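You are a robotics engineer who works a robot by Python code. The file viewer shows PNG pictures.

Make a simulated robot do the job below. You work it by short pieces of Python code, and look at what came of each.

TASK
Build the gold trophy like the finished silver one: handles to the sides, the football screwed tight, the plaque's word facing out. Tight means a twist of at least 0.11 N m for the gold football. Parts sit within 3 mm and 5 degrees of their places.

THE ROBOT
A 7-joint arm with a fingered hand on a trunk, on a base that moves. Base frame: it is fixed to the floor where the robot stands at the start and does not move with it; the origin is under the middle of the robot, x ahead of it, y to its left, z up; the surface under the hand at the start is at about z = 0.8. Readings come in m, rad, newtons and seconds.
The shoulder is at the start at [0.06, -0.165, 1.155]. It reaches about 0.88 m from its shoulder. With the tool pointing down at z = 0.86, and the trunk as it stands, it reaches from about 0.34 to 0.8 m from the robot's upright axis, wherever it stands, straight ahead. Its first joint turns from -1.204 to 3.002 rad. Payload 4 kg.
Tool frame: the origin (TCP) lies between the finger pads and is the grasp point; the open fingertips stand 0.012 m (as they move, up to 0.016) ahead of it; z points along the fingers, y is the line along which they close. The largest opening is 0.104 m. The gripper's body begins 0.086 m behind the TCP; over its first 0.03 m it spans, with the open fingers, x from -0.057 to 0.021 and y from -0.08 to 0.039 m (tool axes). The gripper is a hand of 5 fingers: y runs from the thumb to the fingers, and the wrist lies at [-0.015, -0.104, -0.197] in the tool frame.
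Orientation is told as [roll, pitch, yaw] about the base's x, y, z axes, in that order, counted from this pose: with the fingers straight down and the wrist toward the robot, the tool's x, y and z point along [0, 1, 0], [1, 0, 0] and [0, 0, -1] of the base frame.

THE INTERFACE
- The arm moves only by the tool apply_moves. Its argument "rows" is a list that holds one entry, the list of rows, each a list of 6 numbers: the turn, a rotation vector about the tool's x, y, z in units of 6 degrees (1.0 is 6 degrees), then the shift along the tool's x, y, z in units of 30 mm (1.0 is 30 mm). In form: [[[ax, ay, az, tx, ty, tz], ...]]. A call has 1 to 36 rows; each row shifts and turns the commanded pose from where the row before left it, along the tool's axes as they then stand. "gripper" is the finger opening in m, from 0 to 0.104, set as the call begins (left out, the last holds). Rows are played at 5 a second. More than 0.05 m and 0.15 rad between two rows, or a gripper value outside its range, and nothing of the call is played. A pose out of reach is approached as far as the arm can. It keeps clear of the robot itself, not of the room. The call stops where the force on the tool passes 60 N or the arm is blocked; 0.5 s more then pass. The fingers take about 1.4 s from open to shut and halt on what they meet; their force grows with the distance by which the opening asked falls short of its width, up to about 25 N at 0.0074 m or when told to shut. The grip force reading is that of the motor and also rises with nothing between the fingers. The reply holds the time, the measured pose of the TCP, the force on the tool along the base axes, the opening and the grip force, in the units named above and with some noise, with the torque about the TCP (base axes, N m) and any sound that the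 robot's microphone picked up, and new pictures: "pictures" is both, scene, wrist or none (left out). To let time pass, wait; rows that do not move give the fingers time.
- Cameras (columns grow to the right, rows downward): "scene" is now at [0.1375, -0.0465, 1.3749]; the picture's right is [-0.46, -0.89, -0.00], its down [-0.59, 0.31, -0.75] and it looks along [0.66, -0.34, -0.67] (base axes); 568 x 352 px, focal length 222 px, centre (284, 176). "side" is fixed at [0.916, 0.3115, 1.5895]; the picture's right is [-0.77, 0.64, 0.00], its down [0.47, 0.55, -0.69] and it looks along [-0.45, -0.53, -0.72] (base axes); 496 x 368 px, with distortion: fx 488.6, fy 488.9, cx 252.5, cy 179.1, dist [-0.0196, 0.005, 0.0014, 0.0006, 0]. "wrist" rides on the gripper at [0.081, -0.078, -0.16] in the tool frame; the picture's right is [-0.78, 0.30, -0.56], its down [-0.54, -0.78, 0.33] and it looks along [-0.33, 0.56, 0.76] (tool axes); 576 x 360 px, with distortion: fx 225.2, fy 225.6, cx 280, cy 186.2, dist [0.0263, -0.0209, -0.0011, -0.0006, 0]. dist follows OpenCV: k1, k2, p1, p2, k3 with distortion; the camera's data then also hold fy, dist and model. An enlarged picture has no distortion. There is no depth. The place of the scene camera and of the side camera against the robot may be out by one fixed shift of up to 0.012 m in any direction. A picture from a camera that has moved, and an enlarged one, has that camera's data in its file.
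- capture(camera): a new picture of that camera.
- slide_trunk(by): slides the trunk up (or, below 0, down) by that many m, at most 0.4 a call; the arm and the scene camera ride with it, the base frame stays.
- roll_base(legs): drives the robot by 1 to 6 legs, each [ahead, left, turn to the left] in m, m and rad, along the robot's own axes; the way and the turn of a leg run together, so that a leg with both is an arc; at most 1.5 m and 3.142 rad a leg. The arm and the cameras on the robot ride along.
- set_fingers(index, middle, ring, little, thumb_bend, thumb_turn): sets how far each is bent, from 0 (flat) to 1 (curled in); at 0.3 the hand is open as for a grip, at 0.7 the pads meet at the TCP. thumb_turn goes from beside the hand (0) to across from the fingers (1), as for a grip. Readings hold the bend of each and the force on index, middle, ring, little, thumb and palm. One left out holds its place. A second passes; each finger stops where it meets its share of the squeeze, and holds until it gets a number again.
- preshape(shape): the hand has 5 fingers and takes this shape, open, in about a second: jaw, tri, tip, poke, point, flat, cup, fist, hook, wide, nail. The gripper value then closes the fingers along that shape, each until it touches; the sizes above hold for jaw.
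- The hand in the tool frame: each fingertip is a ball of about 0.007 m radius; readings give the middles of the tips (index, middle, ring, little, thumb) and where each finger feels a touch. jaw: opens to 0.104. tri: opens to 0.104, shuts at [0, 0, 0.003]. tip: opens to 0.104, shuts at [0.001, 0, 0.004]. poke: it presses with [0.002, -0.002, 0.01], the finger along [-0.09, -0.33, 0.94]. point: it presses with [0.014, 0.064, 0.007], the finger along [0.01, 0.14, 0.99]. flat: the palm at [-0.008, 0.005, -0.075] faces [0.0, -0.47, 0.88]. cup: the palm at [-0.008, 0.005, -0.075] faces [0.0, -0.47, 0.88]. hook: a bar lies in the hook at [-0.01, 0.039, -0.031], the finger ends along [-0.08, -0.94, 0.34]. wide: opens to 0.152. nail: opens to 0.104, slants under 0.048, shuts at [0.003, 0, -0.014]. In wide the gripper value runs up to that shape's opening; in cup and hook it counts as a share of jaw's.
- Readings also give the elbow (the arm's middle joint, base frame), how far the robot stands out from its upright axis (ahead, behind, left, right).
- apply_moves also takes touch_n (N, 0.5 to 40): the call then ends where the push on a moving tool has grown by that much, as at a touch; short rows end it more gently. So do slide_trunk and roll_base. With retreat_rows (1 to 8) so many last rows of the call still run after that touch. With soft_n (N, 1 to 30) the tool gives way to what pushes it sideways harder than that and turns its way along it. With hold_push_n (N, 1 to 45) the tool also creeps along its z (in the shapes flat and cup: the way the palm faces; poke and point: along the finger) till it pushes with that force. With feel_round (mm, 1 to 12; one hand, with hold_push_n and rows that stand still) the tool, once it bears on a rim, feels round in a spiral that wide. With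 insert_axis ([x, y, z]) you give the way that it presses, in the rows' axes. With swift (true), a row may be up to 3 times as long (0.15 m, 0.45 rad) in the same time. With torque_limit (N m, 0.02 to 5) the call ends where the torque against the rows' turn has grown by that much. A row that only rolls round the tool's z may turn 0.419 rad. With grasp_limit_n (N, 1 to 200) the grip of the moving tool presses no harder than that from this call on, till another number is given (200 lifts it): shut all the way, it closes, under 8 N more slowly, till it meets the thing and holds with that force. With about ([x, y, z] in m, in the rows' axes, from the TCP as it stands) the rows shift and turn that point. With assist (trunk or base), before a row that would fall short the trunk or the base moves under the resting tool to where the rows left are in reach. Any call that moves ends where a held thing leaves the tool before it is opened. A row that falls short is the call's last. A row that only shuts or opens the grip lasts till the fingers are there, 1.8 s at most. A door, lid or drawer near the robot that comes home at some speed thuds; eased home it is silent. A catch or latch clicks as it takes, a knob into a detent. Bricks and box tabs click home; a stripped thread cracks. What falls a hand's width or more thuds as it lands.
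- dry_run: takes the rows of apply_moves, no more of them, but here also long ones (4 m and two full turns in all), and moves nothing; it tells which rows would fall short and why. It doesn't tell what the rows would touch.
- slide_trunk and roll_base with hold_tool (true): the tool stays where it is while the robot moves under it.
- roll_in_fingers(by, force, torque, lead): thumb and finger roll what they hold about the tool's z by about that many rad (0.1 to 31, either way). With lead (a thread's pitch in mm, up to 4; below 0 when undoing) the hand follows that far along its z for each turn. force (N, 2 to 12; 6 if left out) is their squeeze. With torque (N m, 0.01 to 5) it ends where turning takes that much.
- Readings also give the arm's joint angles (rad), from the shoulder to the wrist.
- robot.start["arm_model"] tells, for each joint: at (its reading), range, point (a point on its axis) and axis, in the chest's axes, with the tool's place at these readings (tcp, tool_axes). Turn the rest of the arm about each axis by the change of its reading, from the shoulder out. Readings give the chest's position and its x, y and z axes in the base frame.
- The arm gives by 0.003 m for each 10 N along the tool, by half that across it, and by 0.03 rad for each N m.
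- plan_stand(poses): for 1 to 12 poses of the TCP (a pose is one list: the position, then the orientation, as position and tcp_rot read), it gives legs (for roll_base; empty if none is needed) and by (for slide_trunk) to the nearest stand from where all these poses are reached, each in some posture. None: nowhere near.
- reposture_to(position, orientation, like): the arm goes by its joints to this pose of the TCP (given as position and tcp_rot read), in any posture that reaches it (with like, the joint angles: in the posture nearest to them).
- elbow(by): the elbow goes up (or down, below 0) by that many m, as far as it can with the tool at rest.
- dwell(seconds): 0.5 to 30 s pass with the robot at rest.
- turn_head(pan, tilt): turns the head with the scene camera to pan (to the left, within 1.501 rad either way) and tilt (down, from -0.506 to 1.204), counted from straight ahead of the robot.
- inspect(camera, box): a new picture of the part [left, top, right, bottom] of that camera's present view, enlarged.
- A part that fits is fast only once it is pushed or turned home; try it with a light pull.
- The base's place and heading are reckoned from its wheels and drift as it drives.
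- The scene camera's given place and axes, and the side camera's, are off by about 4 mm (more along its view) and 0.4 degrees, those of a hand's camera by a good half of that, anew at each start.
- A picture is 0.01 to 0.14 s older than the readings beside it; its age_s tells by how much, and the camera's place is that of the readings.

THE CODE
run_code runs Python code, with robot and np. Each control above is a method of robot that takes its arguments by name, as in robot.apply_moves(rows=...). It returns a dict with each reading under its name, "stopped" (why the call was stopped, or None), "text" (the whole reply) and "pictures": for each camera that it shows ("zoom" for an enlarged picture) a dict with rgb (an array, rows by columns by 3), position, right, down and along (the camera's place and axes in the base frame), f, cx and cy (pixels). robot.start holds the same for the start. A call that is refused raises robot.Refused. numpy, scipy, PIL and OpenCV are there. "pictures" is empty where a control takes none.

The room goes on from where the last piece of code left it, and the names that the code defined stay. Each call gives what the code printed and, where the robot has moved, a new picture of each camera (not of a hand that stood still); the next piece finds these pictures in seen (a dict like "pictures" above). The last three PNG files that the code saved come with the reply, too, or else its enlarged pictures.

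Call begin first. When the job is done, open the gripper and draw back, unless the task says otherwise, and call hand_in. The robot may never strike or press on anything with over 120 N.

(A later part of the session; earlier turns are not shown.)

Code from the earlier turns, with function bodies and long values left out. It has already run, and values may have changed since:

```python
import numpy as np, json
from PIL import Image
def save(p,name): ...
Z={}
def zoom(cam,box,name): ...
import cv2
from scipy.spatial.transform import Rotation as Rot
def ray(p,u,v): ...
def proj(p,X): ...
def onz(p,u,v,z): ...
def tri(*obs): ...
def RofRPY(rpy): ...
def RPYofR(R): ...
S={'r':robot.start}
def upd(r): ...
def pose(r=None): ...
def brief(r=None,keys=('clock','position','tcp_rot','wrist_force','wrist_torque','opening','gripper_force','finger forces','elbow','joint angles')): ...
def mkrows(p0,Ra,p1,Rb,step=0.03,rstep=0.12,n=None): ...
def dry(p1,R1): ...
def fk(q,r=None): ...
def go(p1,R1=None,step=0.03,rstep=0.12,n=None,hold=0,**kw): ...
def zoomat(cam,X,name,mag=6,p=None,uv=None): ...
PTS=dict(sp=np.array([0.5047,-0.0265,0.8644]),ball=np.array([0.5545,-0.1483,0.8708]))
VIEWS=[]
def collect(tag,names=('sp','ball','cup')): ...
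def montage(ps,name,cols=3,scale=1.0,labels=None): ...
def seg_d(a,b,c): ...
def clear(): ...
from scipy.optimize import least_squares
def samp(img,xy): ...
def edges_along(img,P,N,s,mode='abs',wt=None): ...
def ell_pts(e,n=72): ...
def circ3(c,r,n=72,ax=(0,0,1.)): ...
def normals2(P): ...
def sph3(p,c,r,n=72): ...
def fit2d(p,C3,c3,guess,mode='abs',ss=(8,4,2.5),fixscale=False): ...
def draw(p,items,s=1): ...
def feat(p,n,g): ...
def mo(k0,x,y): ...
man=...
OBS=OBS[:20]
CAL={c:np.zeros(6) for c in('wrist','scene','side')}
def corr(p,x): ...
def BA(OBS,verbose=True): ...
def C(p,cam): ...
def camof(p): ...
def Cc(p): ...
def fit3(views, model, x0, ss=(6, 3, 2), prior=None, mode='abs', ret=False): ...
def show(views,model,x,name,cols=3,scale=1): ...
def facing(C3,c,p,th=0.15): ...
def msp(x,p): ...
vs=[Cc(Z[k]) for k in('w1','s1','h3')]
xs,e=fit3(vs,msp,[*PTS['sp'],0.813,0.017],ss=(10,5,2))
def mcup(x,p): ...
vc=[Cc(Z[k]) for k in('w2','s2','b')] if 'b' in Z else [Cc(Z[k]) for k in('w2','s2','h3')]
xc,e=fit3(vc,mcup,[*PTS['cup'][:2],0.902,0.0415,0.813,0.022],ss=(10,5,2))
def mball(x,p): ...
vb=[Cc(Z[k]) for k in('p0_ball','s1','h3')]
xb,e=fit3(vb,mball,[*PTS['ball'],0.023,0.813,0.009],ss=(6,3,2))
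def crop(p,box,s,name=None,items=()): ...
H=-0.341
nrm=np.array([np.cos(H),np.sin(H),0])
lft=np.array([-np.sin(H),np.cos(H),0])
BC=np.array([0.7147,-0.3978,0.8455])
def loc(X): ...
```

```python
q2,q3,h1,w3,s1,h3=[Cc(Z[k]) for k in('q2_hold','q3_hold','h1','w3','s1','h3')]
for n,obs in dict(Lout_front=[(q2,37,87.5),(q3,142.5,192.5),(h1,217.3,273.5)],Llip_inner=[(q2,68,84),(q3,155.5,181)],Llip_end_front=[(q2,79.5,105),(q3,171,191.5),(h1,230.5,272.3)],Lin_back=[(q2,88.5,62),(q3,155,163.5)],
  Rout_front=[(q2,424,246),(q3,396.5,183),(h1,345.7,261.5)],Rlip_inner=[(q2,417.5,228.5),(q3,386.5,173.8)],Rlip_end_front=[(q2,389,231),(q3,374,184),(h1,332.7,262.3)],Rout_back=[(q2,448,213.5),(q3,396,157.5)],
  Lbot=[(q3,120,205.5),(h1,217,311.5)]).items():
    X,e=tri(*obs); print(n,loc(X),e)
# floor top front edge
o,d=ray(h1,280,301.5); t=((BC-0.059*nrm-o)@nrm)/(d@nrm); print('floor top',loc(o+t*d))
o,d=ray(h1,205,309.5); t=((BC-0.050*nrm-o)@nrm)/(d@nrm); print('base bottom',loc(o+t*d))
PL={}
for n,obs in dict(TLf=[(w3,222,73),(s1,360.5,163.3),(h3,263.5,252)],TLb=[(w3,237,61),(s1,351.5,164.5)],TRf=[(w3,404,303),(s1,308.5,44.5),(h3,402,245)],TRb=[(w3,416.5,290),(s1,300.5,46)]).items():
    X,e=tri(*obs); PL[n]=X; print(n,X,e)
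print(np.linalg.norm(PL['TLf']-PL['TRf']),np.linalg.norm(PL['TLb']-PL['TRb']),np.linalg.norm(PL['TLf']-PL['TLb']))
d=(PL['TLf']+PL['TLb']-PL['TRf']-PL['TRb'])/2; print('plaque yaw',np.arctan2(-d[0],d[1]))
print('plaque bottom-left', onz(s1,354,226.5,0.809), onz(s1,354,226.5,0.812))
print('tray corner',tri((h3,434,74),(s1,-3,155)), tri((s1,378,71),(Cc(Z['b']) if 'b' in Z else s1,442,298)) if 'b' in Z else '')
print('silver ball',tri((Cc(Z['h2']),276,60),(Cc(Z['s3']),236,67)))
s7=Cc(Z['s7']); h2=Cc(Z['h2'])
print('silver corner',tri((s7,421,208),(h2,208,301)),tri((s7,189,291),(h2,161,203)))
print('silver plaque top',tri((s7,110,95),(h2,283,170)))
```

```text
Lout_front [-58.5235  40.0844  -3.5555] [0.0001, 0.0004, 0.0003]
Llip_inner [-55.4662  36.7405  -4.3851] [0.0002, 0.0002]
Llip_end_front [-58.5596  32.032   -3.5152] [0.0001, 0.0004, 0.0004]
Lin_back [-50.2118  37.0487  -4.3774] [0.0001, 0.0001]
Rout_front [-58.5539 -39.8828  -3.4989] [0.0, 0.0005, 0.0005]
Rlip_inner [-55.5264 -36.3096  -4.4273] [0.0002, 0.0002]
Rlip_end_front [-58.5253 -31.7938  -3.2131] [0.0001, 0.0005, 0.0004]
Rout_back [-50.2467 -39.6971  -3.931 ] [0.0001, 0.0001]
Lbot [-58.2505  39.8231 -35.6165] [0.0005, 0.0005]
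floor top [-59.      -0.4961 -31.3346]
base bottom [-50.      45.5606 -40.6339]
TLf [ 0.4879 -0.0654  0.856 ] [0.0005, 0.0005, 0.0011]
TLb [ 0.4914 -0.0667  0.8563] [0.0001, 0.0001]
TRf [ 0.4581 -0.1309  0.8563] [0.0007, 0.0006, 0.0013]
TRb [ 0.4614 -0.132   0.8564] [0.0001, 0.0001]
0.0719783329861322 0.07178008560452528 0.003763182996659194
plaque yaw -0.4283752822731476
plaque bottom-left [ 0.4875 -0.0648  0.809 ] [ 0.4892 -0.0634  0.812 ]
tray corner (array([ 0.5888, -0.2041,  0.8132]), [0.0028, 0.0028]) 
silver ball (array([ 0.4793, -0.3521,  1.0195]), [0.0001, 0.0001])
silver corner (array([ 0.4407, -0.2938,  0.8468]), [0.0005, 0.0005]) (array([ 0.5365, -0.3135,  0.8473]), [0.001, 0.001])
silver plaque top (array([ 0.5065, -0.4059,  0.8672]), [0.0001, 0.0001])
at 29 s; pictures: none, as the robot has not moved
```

```python
r=go([0.60,-0.2,1.06],RofRPY([0,0,-0.6])); 
r=go([0.56,-0.10,1.02],RofRPY([0,0,-0.43]),hold=1); brief()
FT={}
def still(n=3,**kw): return upd(robot.apply_moves(rows=[[[0.]*6]*n],**kw))
ims=[]
for sh in('jaw','tri','tip'):
    upd(robot.preshape(shape=sh))
    for g in (0.104,0.08,0.046,0.034,0.02,0.004):
        r=still(4,gripper=g); FT[sh,g]=np.array(r['fingertips']); print(sh,g,r['opening'],r['gripper_force'],r['bend'],r['fingertips'])
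    ims.append(zoomat('side',pose()[0]+[0,0,0.05],'hs_'+sh,mag=3))
    ims.append(zoomat('wrist',None,'hw_'+sh,mag=2,uv=(300,230)))
montage(ims[0::2]+ims[1::2],'m',cols=3)
```

```text
stopped: None | clock=32.4 position=[0.5602, -0.1019, 1.0236] tcp_rot=[0.002, -0.003, -0.428] wrist_force=[0.2, 0.4, -0.4] wrist_torque=[0.01, 0.01, -0.02] opening=0.1036 gripper_force=0.0 finger forces=[0.1, 0.1, 0.0, 0.0, 0.0, 0.0] elbow=[0.3389, -0.3601, 1.3017] joint angles=[1.698, 0.66, -1.876, 1.934, -2.211, 1.442, -1.328]
jaw 0.104 0.1036 0.1 [0.3, 0.3, 0.3, 0.3, 0.3, 0.97] [[0.0058, 0.0579, 0.0027], [-0.0107, 0.0588, 0.0041], [-0.0282, 0.0593, -0.0006], [-0.043, 0.0572, -0.0188], [0.0004, -0.0584, 0.0022]]
jaw 0.08 0.0798 0.1 [0.4, 0.39, 0.39, 0.41, 0.39, 0.99] [[0.0066, 0.0468, 0.0039], [-0.0104, 0.0475, 0.0038], [-0.0273, 0.0481, 0.0], [-0.0422, 0.0461, -0.0138], [-0.0012, -0.0476, 0.0028]]
jaw 0.046 0.0459 0.1 [0.52, 0.52, 0.52, 0.52, 0.52, 1.0] [[0.0056, 0.0304, 0.0037], [-0.011, 0.0302, 0.0035], [-0.026, 0.0314, -0.0001], [-0.0424, 0.0333, -0.0121], [-0.0002, -0.0307, 0.0028]]
jaw 0.034 0.0345 0.0 [0.57, 0.57, 0.57, 0.56, 0.57, 1.0] [[0.0064, 0.025, 0.0041], [-0.0104, 0.0238, 0.0038], [-0.027, 0.0247, -0.0005], [-0.0416, 0.0274, -0.0123], [-0.0011, -0.024, 0.0019]]
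jaw 0.02 0.0188 0.0 [0.62, 0.63, 0.62, 0.62, 0.63, 1.0] [[0.0069, 0.0173, 0.0041], [-0.0114, 0.0173, 0.0029], [-0.0268, 0.018, -0.0004], [-0.0431, 0.0197, -0.0121], [0.0006, -0.0176, 0.003]]
jaw 0.004 0.0033 0.0 [0.69, 0.68, 0.69, 0.68, 0.69, 1.0] [[0.0062, 0.0093, 0.0043], [-0.0106, 0.0088, 0.0044], [-0.026, 0.0094, -0.0003], [-0.0432, 0.0121, -0.0126], [0.0, -0.0087, 0.0026]]
tri 0.104 0.0952 0.0 [0.31, 0.3, 0.95, 0.96, 0.34, 0.97] [[0.0089, 0.0584, 0.0031], [-0.0093, 0.0592, 0.0028], [-0.0247, -0.0073, -0.0552], [-0.0361, -0.0081, -0.0608], [-0.0003, -0.0583, 0.0016]]
tri 0.08 0.0783 0.0 [0.39, 0.39, 0.95, 0.96, 0.4, 0.98] [[0.0099, 0.0474, 0.0037], [-0.0089, 0.0466, 0.0026], [-0.0247, -0.0073, -0.0552], [-0.0361, -0.0081, -0.0608], [0.0, -0.0475, 0.0035]]
tri 0.046 0.0459 0.0 [0.52, 0.52, 0.95, 0.96, 0.52, 1.0] [[0.0079, 0.0304, 0.0042], [-0.0089, 0.0297, 0.0035], [-0.0247, -0.0073, -0.0552], [-0.0361, -0.0081, -0.0608], [0.0005, -0.031, 0.0031]]
tri 0.034 0.034 0.1 [0.57, 0.57, 0.95, 0.96, 0.57, 1.0] [[0.008, 0.024, 0.0039], [-0.0094, 0.0236, 0.0043], [-0.0247, -0.0073, -0.0552], [-0.0372, -0.0077, -0.062], [0.0008, -0.0254, 0.0029]]
tri 0.02 0.0206 0.0 [0.62, 0.63, 0.95, 0.96, 0.62, 1.0] [[0.0088, 0.0173, 0.0038], [-0.009, 0.0173, 0.004], [-0.0247, -0.0073, -0.0552], [-0.0372, -0.0077, -0.062], [0.0001, -0.0187, 0.0025]]
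tri 0.004 0.0038 0.1 [0.68, 0.69, 0.95, 0.96, 0.69, 1.0] [[0.0091, 0.0088, 0.0042], [-0.0096, 0.0084, 0.0035], [-0.0247, -0.0073, -0.0552], [-0.0363, -0.0086, -0.0622], [0.0004, -0.0105, 0.0027]]
tip 0.104 0.1021 0.1 [0.31, 0.93, 0.95, 0.96, 0.3, 0.97] [[-0.0005, 0.0575, 0.0031], [-0.0089, -0.0043, -0.0473], [-0.0247, -0.0073, -0.0552], [-0.0363, -0.0086, -0.0622], [-0.0003, -0.0604, 0.002]]
tip 0.08 0.0803 0.0 [0.39, 0.93, 0.95, 0.96, 0.39, 0.99] [[0.0001, 0.047, 0.0047], [-0.0089, -0.0043, -0.0473], [-0.0243, -0.007, -0.0556], [-0.0363, -0.0086, -0.0622], [-0.0001, -0.0478, 0.0034]]
tip 0.046 0.0436 0.0 [0.52, 0.93, 0.95, 0.96, 0.53, 1.0] [[-0.0005, 0.0288, 0.0042], [-0.0089, -0.0043, -0.0473], [-0.0253, -0.0066, -0.0552], [-0.0372, -0.008, -0.0605], [0.0001, -0.031, 0.0032]]
tip 0.034 0.0328 0.0 [0.57, 0.93, 0.95, 0.96, 0.58, 1.0] [[-0.0002, 0.0242, 0.0043], [-0.0089, -0.0043, -0.0473], [-0.0253, -0.0066, -0.0552], [-0.0372, -0.008, -0.0605], [0.0007, -0.0253, 0.0031]]
tip 0.02 0.0199 0.1 [0.62, 0.93, 0.95, 0.96, 0.63, 1.0] [[-0.0003, 0.017, 0.0043], [-0.0089, -0.0043, -0.0473], [-0.0253, -0.0066, -0.0552], [-0.0374, -0.0077, -0.0622], [0.0009, -0.0181, 0.003]]
tip 0.004 0.0035 0.0 [0.68, 0.93, 0.95, 0.96, 0.69, 1.0] [[0.0021, 0.0096, 0.0042], [-0.0089, -0.0043, -0.0473], [-0.0251, -0.0069, -0.0559], [-0.0371, -0.0087, -0.0609], [0.0001, -0.0104, 0.0035]]
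at 63 s; pictures: scene, wrist, side, hs_tip.png, hw_tip.png, m.png
```

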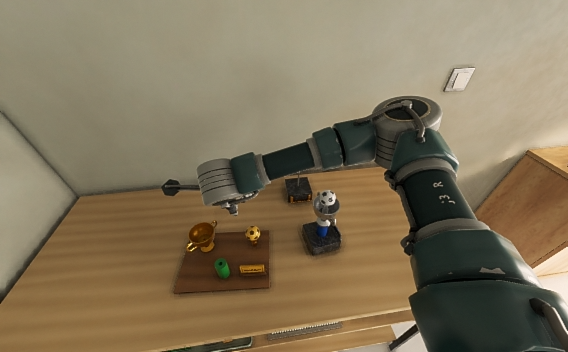

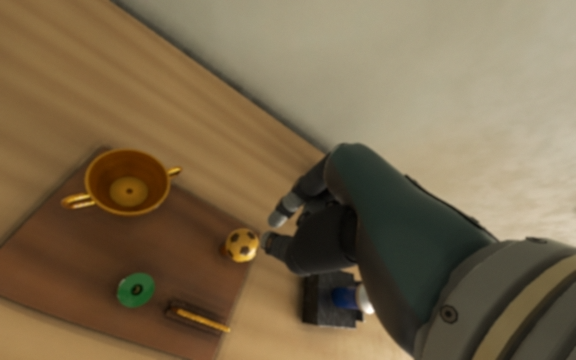

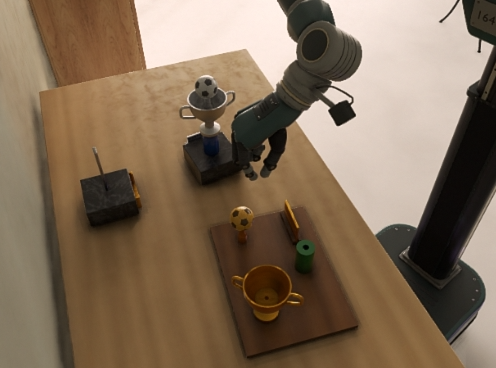

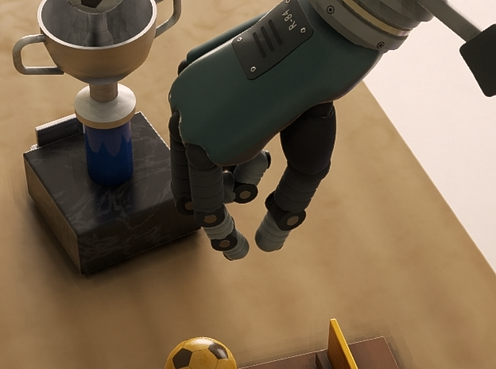

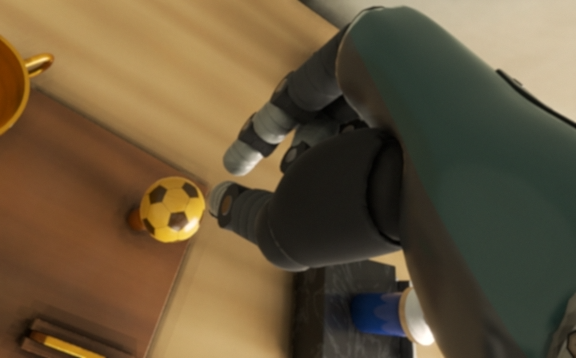

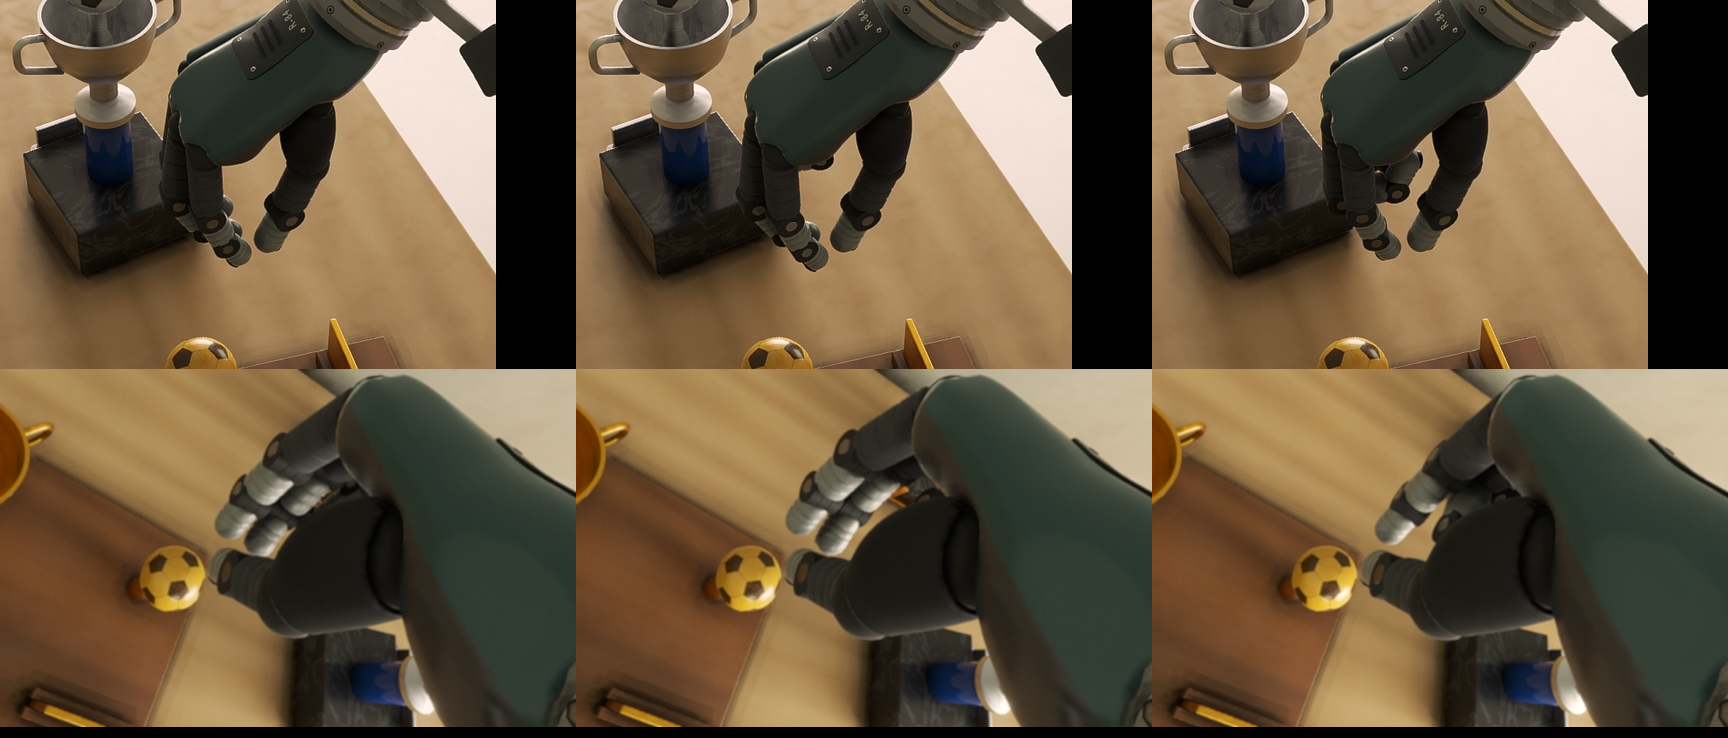

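```python
def tips(r=None):
    r=r or S['r']; p,R=pose(r); return p+np.array(r['fingertips'])@R.T
upd(robot.preshape(shape='tri')); r=still(4,gripper=0.03)
r=go([0.4747,-0.0988,0.90],RofRPY([0,0,-0.428]),hold=3); brief()
r=upd(robot.dwell(seconds=0.5)); T=tips(); print(T)
def Zc(cam,X,name,mag=6):
    p=C(robot.capture(camera=cam)['pictures'][cam],cam); return C(zoomat(cam,X,name,mag=mag,p=p),cam)
ims=[]
for cam in('side','wrist','scene'):
    p=Zc(cam,pose()[0]-[0,0,0.015],'t_'+cam,mag=6 if cam!='wrist' else 4)
    ims.append(draw(p,[(proj(p,sph3(p,T[i],0.007,24)),(255,0,255)) for i in(0,1,4)]+[(proj(p,np.array(list(PL.values()))),(0,255,255))],1.5))
montage(ims,'m',cols=2)
```

```text
stopped: None | clock=67.5 position=[0.4775, -0.099, 0.8944] tcp_rot=[0.003, 0.005, -0.428] wrist_force=[-0.4, -0.6, 0.2] wrist_torque=[0.02, 0.01, 0.06] opening=0.0283 gripper_force=0.0 finger forces=[0.0, 0.0, 0.0, 0.0, 0.0, 0.1] elbow=[0.3399, -0.3563, 1.2311] joint angles=[1.503, 0.651, -2.054, 2.084, -2.498, 1.442, -1.026]
[[ 0.5018 -0.1001  0.8903]
 [ 0.4945 -0.1167  0.8912]
 [ 0.4611 -0.1195  0.9496]
 [ 0.4555 -0.1291  0.9571]
 [ 0.4565 -0.0899  0.8922]]
at 68 s; pictures: scene, wrist, side, t_wrist.png, t_scene.png, m.png
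```

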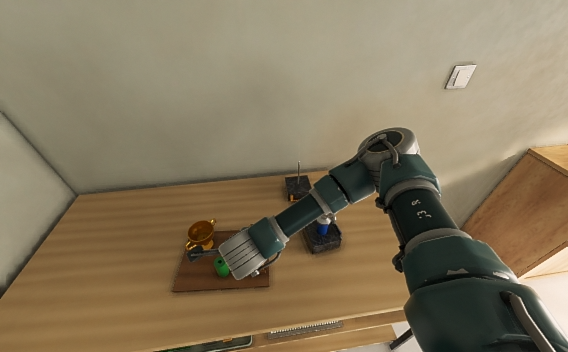

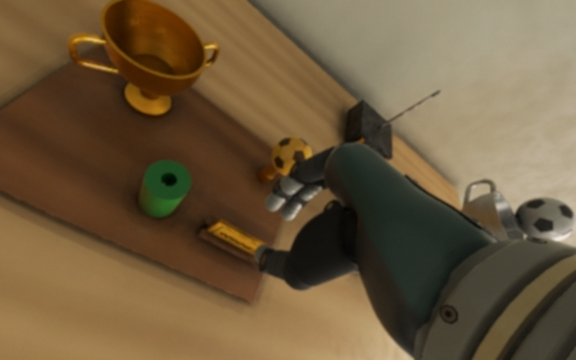

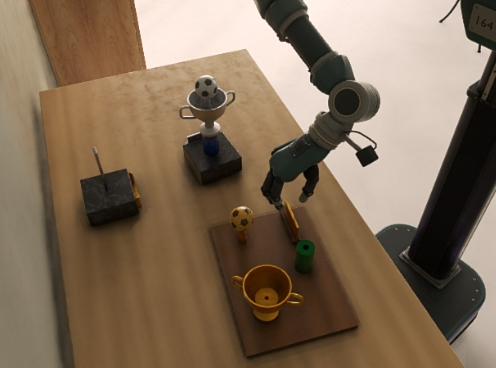

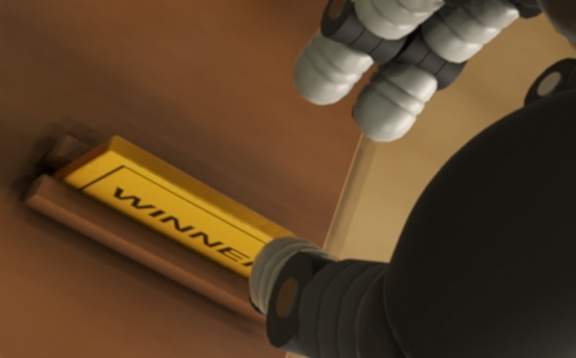

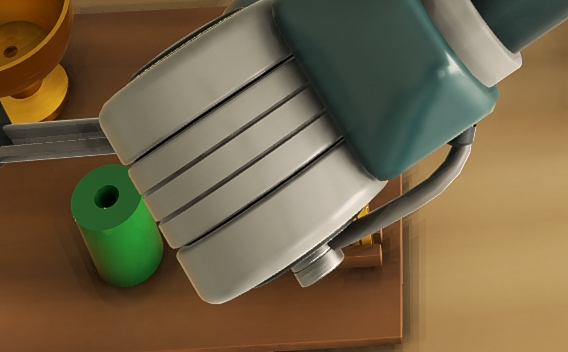

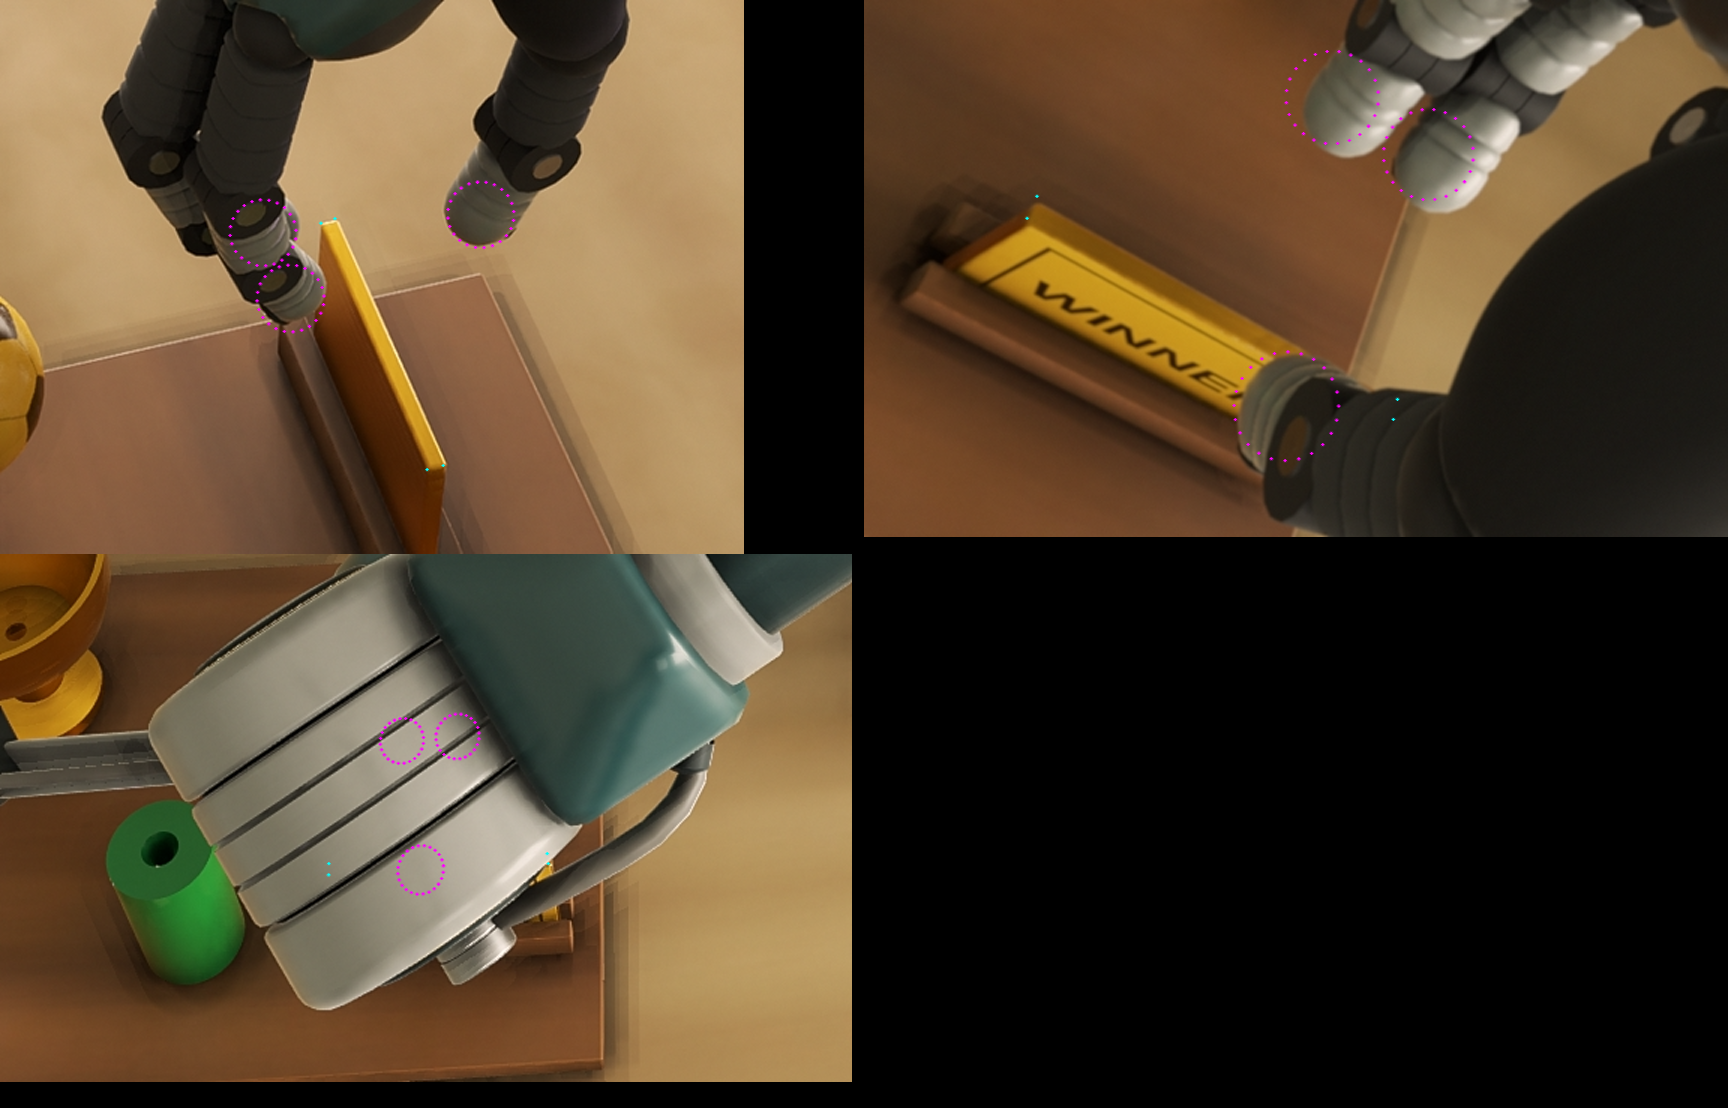

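```python
def RW(yaw,tilt=0.0):
    # tilt>0 lifts the finger side (+y) of the tool
    return RofRPY([0,0,yaw])@Rot.from_rotvec([-tilt,0,0]).as_matrix()
def err(P,R):
    p,Ra=pose(); return (np.array(P)-p),Rot.from_matrix(R@Ra.T).as_rotvec()
def fine(P,R,it=4,tol=0.0005,rtol=0.004,gain=0.9,v=True,**kw):
    for i in range(it+1):
        e,er=err(P,R)
        if v: print('  err mm',np.round(e*1000,1),'mrad',np.round(er*1000,1))
        if i==it or (np.linalg.norm(e)<tol and np.linalg.norm(er)<rtol): break
        p,Ra=pose(); r=go(p+gain*e,Rot.from_rotvec(gain*er).as_matrix()@Ra,step=0.004,rstep=0.03,hold=3,**kw)
        if r['stopped']: print('STOP',r['stopped']); break
    return S['r']
Rp=RW(-0.428,0.05); print(Rp)
PC=np.mean(list(PL.values()),0); print(PC)
fine(PC+[0,0,0.025],Rp); brief(); print(S['r']['chest position'],S['r']['chest axes'],S['r']['robot x, y, heading'])
for i in range(3):
    r=upd(robot.dwell(seconds=0.5)); print(r['position'],r['tcp_rot'],r['wrist_force'],r['wrist_torque'])
print(r['text'])
```

```text
[[ 0.4151  0.9087  0.0455]
 [ 0.9098 -0.4145 -0.0207]
 [ 0.      0.05   -0.9988]]
[ 0.4747 -0.0988  0.8563]
  err mm [ -3.    0.3 -13.4] mrad [-25.6 -48.8  -0.1]
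  err mm [ 0.7 -0.2 -4.2] mrad [ 1.6 -6.2 -0.8]
  err mm [ 0.4 -0.2 -0.9] mrad [4.  1.5 0.2]
  err mm [ 0.4  0.6 -0.5] mrad [4.  1.5 0.2]
  err mm [-1.3 -3.2 -0.6] mrad [-12.   -2.2  -1.5]
stopped: None | clock=72.2 position=[0.476, -0.0956, 0.8819] tcp_rot=[0.01, -0.043, -0.427] wrist_force=[0.8, -0.2, -0.1] wrist_torque=[0.0, 0.02, 0.0] opening=0.0283 gripper_force=0.0 finger forces=[0.0, 0.1, 0.0, 0.0, 0.0, 0.0] elbow=[0.344, -0.3488, 1.2185] joint angles=[1.461, 0.62, -2.08, 2.077, -2.583, 1.473, -0.967]
[0.0028, -0.0032, 1.2608] [[1.0, 0.0, -0.0025], [0.0, 1.0, 0.0022], [0.0025, -0.0022, 1.0]] [0.0029, -0.0022, -0.003]
[0.476, -0.0959, 0.882] [0.01, -0.043, -0.427] [-0.5, -0.7, -0.3] [0.0, -0.04, 0.04]
[0.4761, -0.0961, 0.8823] [0.01, -0.043, -0.427] [0.7, 0.1, -0.6] [0.02, -0.02, 0.03]
[0.4761, -0.0961, 0.8824] [0.01, -0.043, -0.427] [-0.8, 0.0, 0.2] [-0.02, 0.01, 0.04]
clock: 73.7
position: [0.4761, -0.0961, 0.8824]
tcp_rot: [0.01, -0.043, -0.427]
wrist_force: [-0.8, 0.0, 0.2]
mean force: [0.11, 0.14, -0.4]
wrist_torque: [-0.02, 0.01, 0.04]
opening: 0.0283
gripper_force: 0.0
shape: tri
bend: [0.58, 0.58, 0.95, 0.96, 0.59, 1.0]
finger forces: [0.0, 0.0, 0.0, 0.0, 0.0, 0.0]
fingertips: [[0.0091, 0.0224, 0.0043], [-0.0091, 0.0226, 0.0034], [-0.0253, -0.0069, -0.0549], [-0.0363, -0.0081, -0.0625], [-0.0004, -0.0231, 0.0026]]
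joint angles: [1.463, 0.621, -2.08, 2.079, -2.583, 1.473, -0.967]
elbow: [0.346, -0.3496, 1.2207]
trunk travel left (down, up): [-0.755, 0.155]
robot x, y, heading: [0.0029, -0.0022, -0.003]
stands out: [0.528, 0.24, 0.24, 0.427]
chest position: [0.0029, -0.0032, 1.2608]
chest axes: [[1.0, 0.0, -0.0025], [0.0, 1.0, 0.0022], [0.0025, -0.0022, 1.0]]
head pan, tilt: [-0.48, 0.724]
at 74 s; pictures: scene, wrist, side
```

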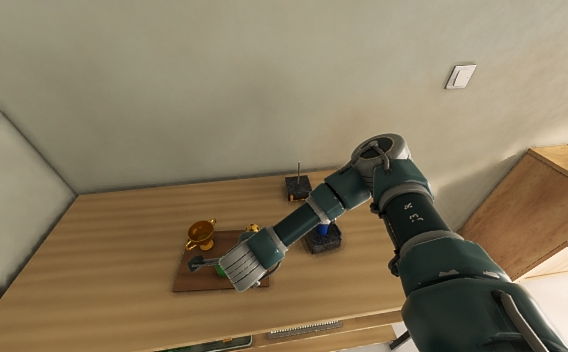

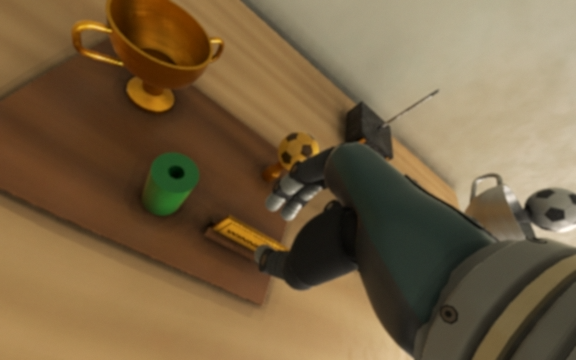

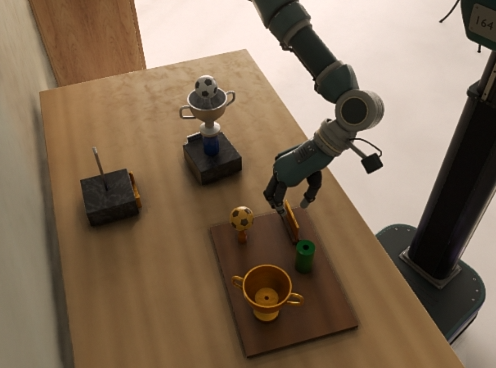

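```python
S['cp'],S['cR']=pose()
def cgo(p1,R1=None,step=0.03,rstep=0.12,n=None,hold=0,**kw):
    # rows from the tracked commanded pose
    p1=np.array(p1,float)
    if R1 is None: R1=S['cR']
    rows=mkrows(S['cp'],S['cR'],p1,R1,step,rstep,n)+[[0.]*6]*hold
    while rows:
        r=upd(robot.apply_moves(rows=[rows[:36]],**kw)); rows=rows[36:]
        if r['stopped']:
            S['cp'],S['cR']=pose(); print('STOPPED:',r['stopped']); return r
    S['cp'],S['cR']=p1,R1
    if any(k in kw for k in('hold_push_n','soft_n')): S['cp'],S['cR']=pose()
    return r
def lag():
    p,R=pose(); return np.concatenate([(p-S['cp'])*1000,Rot.from_matrix(R@S['cR'].T).as_rotvec()*1000])
P0=S['cp']+[0,0,0.02]
cgo(P0,step=0.005,hold=2); print('up',np.round(lag(),1))
L=[]
for d in ([0.01,0,0],[-0.01,0,0],[0,0.01,0],[0,-0.01,0],[0,0,0.01],[0,0,-0.01]):
    cgo(P0+d,step=0.004,hold=2); a=lag(); cgo(P0,step=0.004,hold=2); b=lag(); upd(robot.dwell(seconds=1.5)); c=lag(); L+= [a,b]
    print(d,np.round(a,1),np.round(b,1),np.round(c,1),S['r']['chest position'][2])
print(np.mean(L,0),np.std(L,0))
```

```text
up [-0.7 -1.7 -1.   0.   0.   0. ]
[0.01, 0, 0] [-1.9 -0.8 -0.4 -0.1  2.2 -2. ] [-3.  -1.4 -0.9 -2.7  1.2 -2.1] [-2.9 -1.4 -0.7 -2.7  1.2 -2.1] 1.2608
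[-0.01, 0, 0] [-1.5 -0.7  0.1 -1.8  0.8 -3.1] [-2.3 -1.3 -0.8 -2.2 -0.1 -1.1] [-2.4 -1.5 -0.9 -2.2 -0.1 -1.1] 1.2608
[0, 0.01, 0] [-1.7 -0.9 -0.9 -1.8  0.8 -2.1] [-1.9 -1.3 -1.7 -3.1 -1.9 -0.1] [-1.9 -1.2 -1.7 -3.1 -1.9 -0.1] 1.2608
[0, -0.01, 0] [-0.2  0.3 -0.8 -3.1 -1.9 -0.1] [-1.6  0.  -1.3 -3.1 -1.9 -0.1] [-1.6 -0.2 -1.3 -3.1 -1.9 -0.1] 1.2608
[0, 0, 0.01] [ 0.3 -0.3 -2.1 -1.8  0.8 -3.1] [-0.1 -1.4 -2.3 -1.8  0.8 -3.1] [-0.1 -1.8 -2.7  0.9 -0.4  0. ] 1.2608
[0, 0, -0.01] [-0.9 -2.  -0.6  0.9 -0.4  0. ] [-0.4 -0.9 -1.7  0.9 -0.4  0. ] [-0.4 -1.  -1.8  0.9 -0.4  0. ] 1.2608
[-1.2667 -0.8917 -1.1167 -1.6395  0.015  -1.3986] [0.9603 0.6251 0.6854 1.389  1.3073 1.2702]
at 97 s; pictures: scene, wrist, side
```

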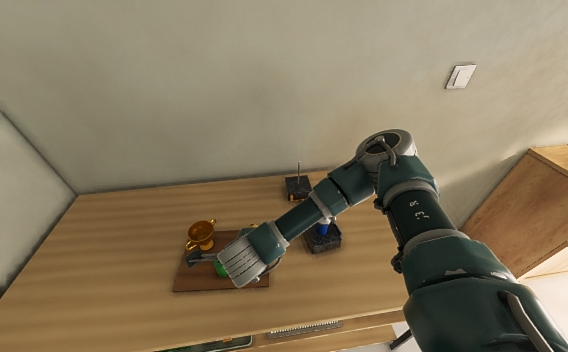

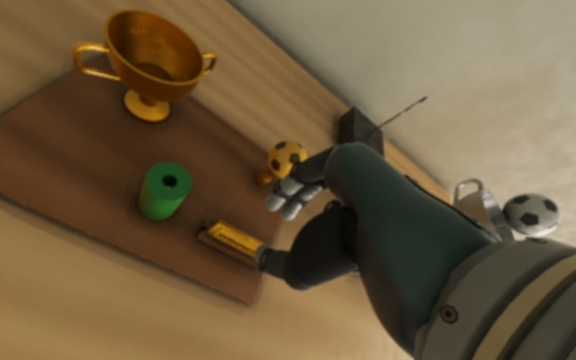

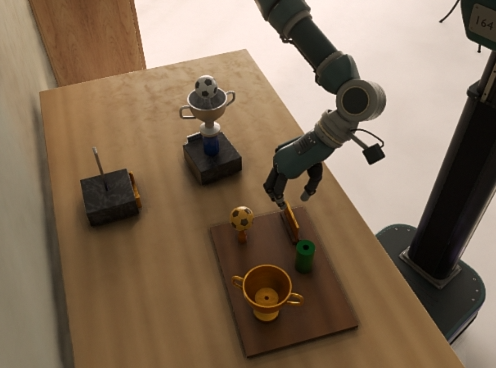

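```python
m=np.mean(L,0); S['cp']=S['cp']+m[:3]/1000; S['cR']=Rot.from_rotvec(m[3:]/1000).as_matrix()@S['cR']
cgo(PC+[0,0,0.03],Rp,step=0.004,rstep=0.02,hold=1); print(np.round(lag(),1))
cgo(PC+[0,0,-0.0035],Rp,step=0.004,hold=2,touch_n=3); print(np.round(lag(),1)); brief()
def look(X,name='m',cams=('side','wrist','scene'),over=None,mags=dict(side=6,wrist=4,scene=6),s=1.5,cols=2):
    ims=[];out={}
    for cam in cams:
        p=Zc(cam,X,'t_'+cam,mag=mags[cam]); out[cam]=p
        ims.append(draw(p,over(p) if over else [],s))
    montage(ims,name,cols=cols); return out
T=tips()
o=look(pose()[0]-[0,0,0.015],cams=('side','wrist'),over=lambda p:[(proj(p,np.array(list(PL.values()))),(0,255,255))]); print(T[[0,1,4]]-PC)
```

```text
[ 0.1 -1.4 -0.2 -2.6 -1.   1.9]
[ 0.8 -0.5 -0.6 -2.6 -1.   1.9]
stopped: None | clock=100.9 position=[0.4755, -0.0993, 0.8522] tcp_rot=[-0.002, -0.052, -0.426] wrist_force=[0.7, 0.1, -0.4] wrist_torque=[0.05, -0.04, 0.01] opening=0.0283 gripper_force=0.1 finger forces=[0.0, 0.1, 0.1, 0.1, 0.0, 0.1] elbow=[0.3427, -0.3422, 1.1999] joint angles=[1.398, 0.602, -2.098, 2.025, -2.644, 1.457, -0.951]
[[ 0.0251 -0.0016 -0.0072]
 [ 0.0178 -0.0182 -0.0063]
 [-0.0202  0.0086 -0.0079]]
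at 101 s; pictures: scene, wrist, side, t_side.png, t_wrist.png, m.png
```

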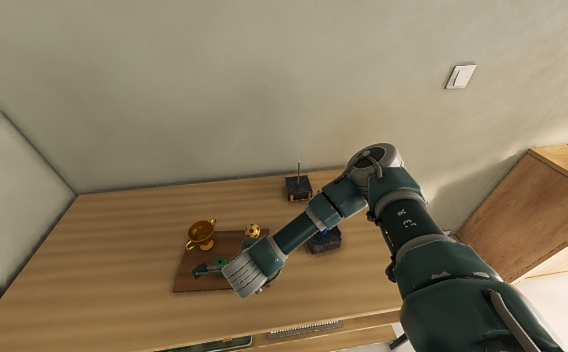

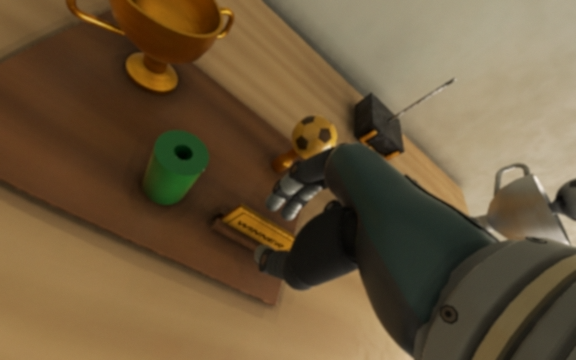

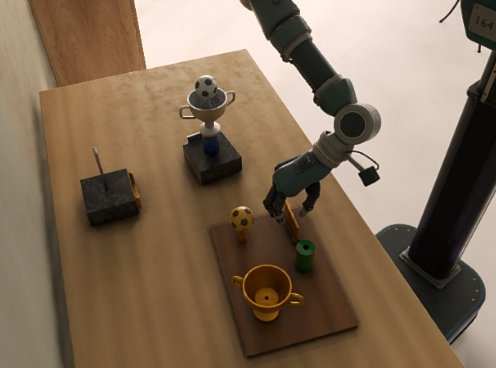

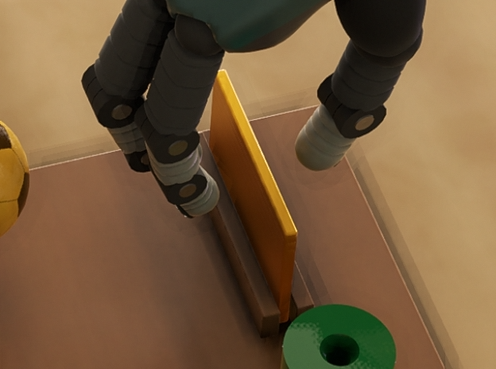

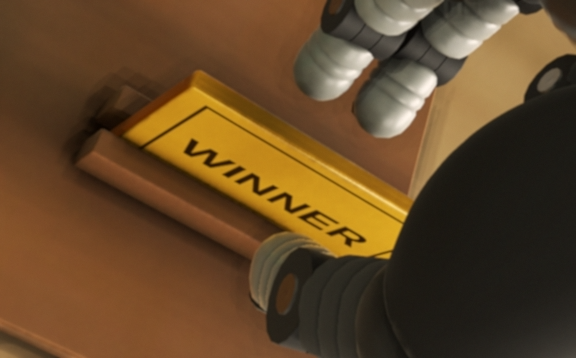

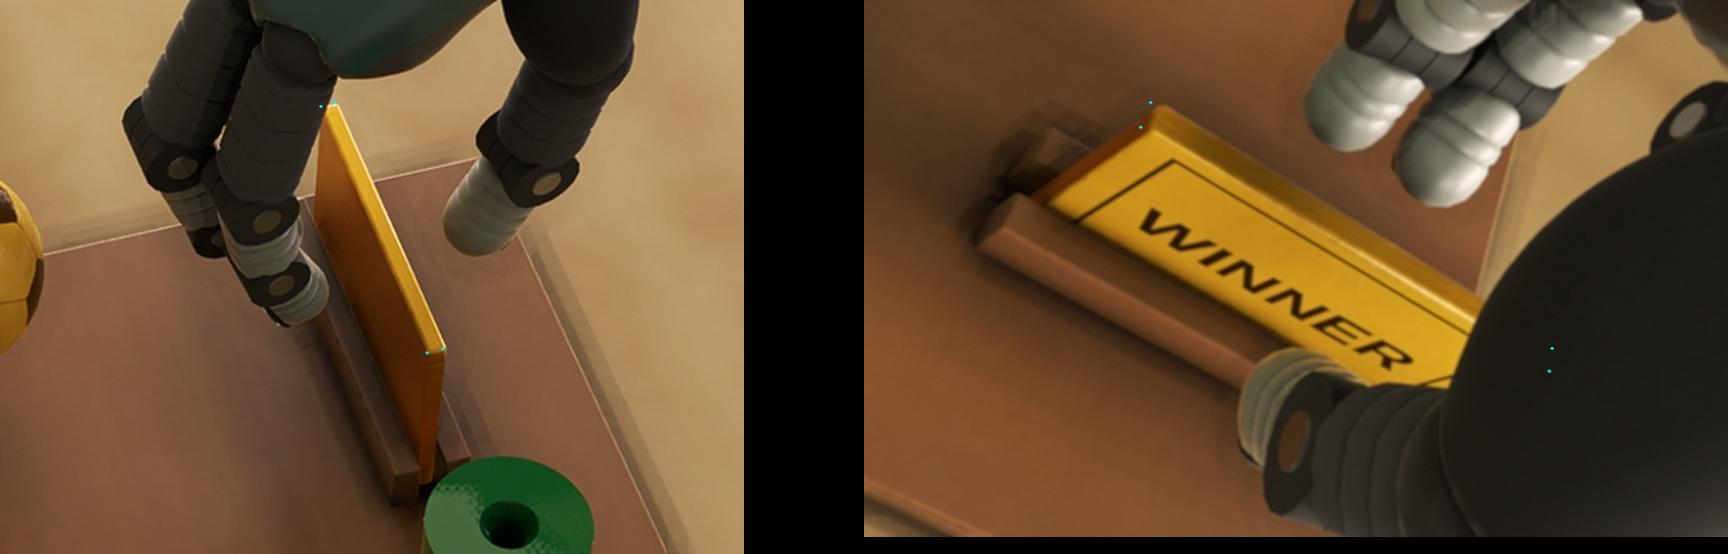

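```python
r=still(3,gripper=0.012); print(r['opening'],r['finger forces'])
r=still(6,gripper=0.0,grasp_limit_n=14); print(r['text'])
o=look(pose()[0]-[0,0,0.015],cams=('side','wrist'),over=lambda p:[(proj(p,np.array(list(PL.values()))),(0,255,255))]); print(tips()[[0,1,4]]-PC)
```

```text
0.0093 [0.1, 0.0, 0.0, 0.0, 0.2, 0.0]
clock: 103.6
position: [0.4755, -0.0993, 0.8524]
tcp_rot: [-0.002, -0.052, -0.426]
wrist_force: [0.9, 0.1, -0.9]
mean force: [-0.31, -0.64, -0.03]
wrist_torque: [0.03, 0.01, 0.03]
opening: 0.0062
gripper_force: 13.6
shape: tri
bend: [0.7, 0.7, 0.96, 0.97, 0.68, 1.0]
finger forces: [1.6, 1.3, 0.0, 0.0, 2.9, 0.0]
fingertips: [[0.0075, 0.0078, 0.0035], [-0.0091, 0.0091, 0.003], [-0.0254, -0.0067, -0.056], [-0.036, -0.0081, -0.063], [0.0, -0.0087, 0.0026]]
touch: [[0.0083, 0.002, 0.0027], [-0.0095, 0.0032, 0.0035], -, -, [0.0007, -0.0024, 0.0018]]
joint angles: [1.398, 0.602, -2.098, 2.025, -2.644, 1.457, -0.951]
elbow: [0.3427, -0.3422, 1.1999]
joints allow a turn about the tool's z of: [5.411, -1.396]
trunk travel left (down, up): [-0.755, 0.155]
robot x, y, heading: [0.0029, -0.0022, -0.003]
stands out: [0.518, 0.24, 0.24, 0.421]
chest position: [0.0028, -0.0031, 1.2608]
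chest axes: [[1.0, 0.0, -0.0025], [0.0, 1.0, 0.0022], [0.0025, -0.0022, 1.0]]
head pan, tilt: [-0.48, 0.724]
stopped in row 1: the held thing left the tool; the commanded pose is now the measured one
[[ 0.0112  0.003  -0.007 ]
 [ 0.0055 -0.0127 -0.0064]
 [-0.007   0.003  -0.0069]]
at 104 s; pictures: scene, wrist, side, t_side.png, t_wrist.png, m.png
```

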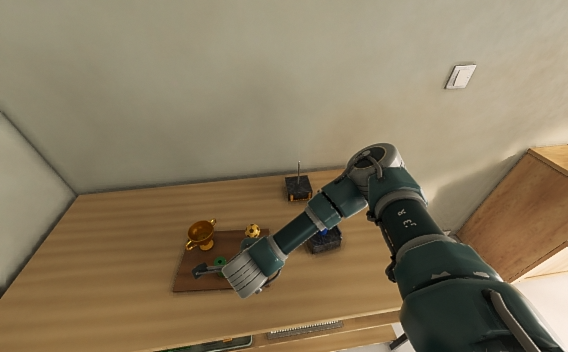

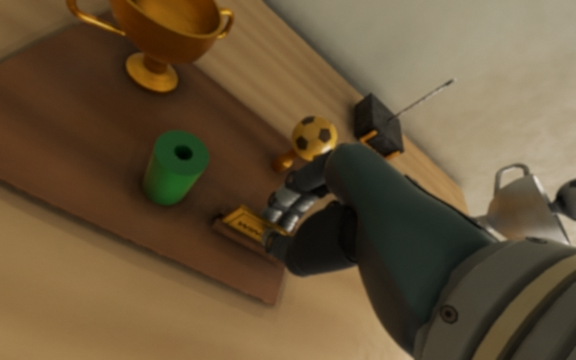

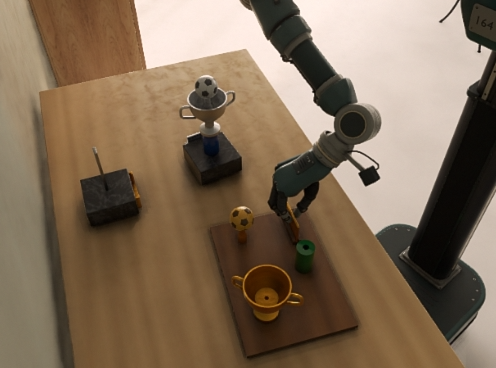

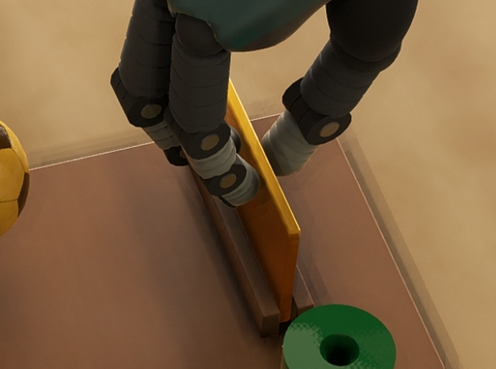

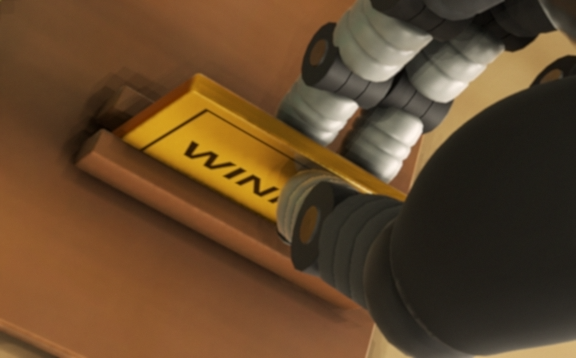

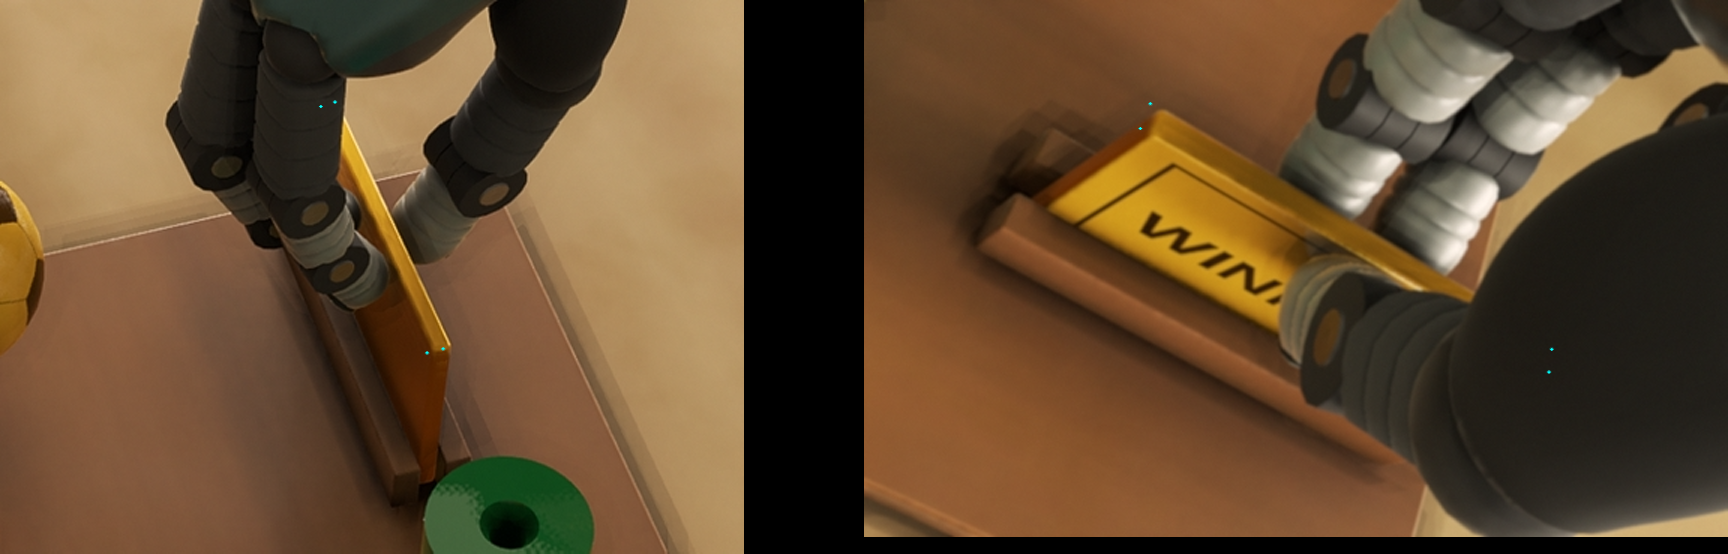

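```python
S['cp'],S['cR']=pose()
def fb(r=None):
    r=r or S['r']; print('stop:',r['stopped'],'pos',r['position'],r['tcp_rot'],'F',r.get('mean force',r['wrist_force']),'T',r['wrist_torque'],'open',r['opening'],r['gripper_force'],r['finger forces'])
r=still(6,gripper=0.0,grasp_limit_n=22); fb(); print(r['fingertips'],r.get('touch'))
r=upd(robot.dwell(seconds=1.5)); fb(); print(r['fingertips'],r.get('touch'))
o=look(pose()[0]-[0,0,0.015],cams=('side','wrist'),over=lambda p:[(proj(p,np.array(list(PL.values()))),(0,255,255))])
```

```text
stop: None pos [0.4756, -0.0993, 0.8525] [-0.002, -0.052, -0.426] F [0.1, -0.39, -0.24] T [0.01, -0.03, -0.02] open 0.0023 22.1 [10.7, 8.9, 0.0, 0.1, 19.2, 0.0]
[[0.0081, 0.0069, 0.0031], [-0.0083, 0.0067, 0.0028], [-0.0249, -0.0051, -0.0652], [-0.0371, -0.0046, -0.0697], [-0.0006, -0.0068, 0.0019]] [[0.0075, 0.003, 0.0031], [-0.008, 0.0022, 0.002], None, None, [0.0004, -0.0016, 0.0032]]
stop: None pos [0.4756, -0.0993, 0.8524] [-0.002, -0.052, -0.426] F [0.16, -0.43, 0.16] T [0.01, -0.03, 0.01] open 0.002 21.7 [10.0, 10.6, 0.0, 0.1, 19.9, 0.1]
[[0.0081, 0.0069, 0.0031], [-0.0062, 0.0064, 0.0026], [-0.0252, -0.0038, -0.0649], [-0.0371, -0.0046, -0.0697], [0.0008, -0.0064, 0.0018]] [[0.0075, 0.0018, 0.0029], [-0.0064, 0.0031, 0.0032], None, None, [0.0016, -0.0021, 0.0028]]
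at 106 s; pictures: scene, wrist, side, t_side.png, t_wrist.png, m.png
```

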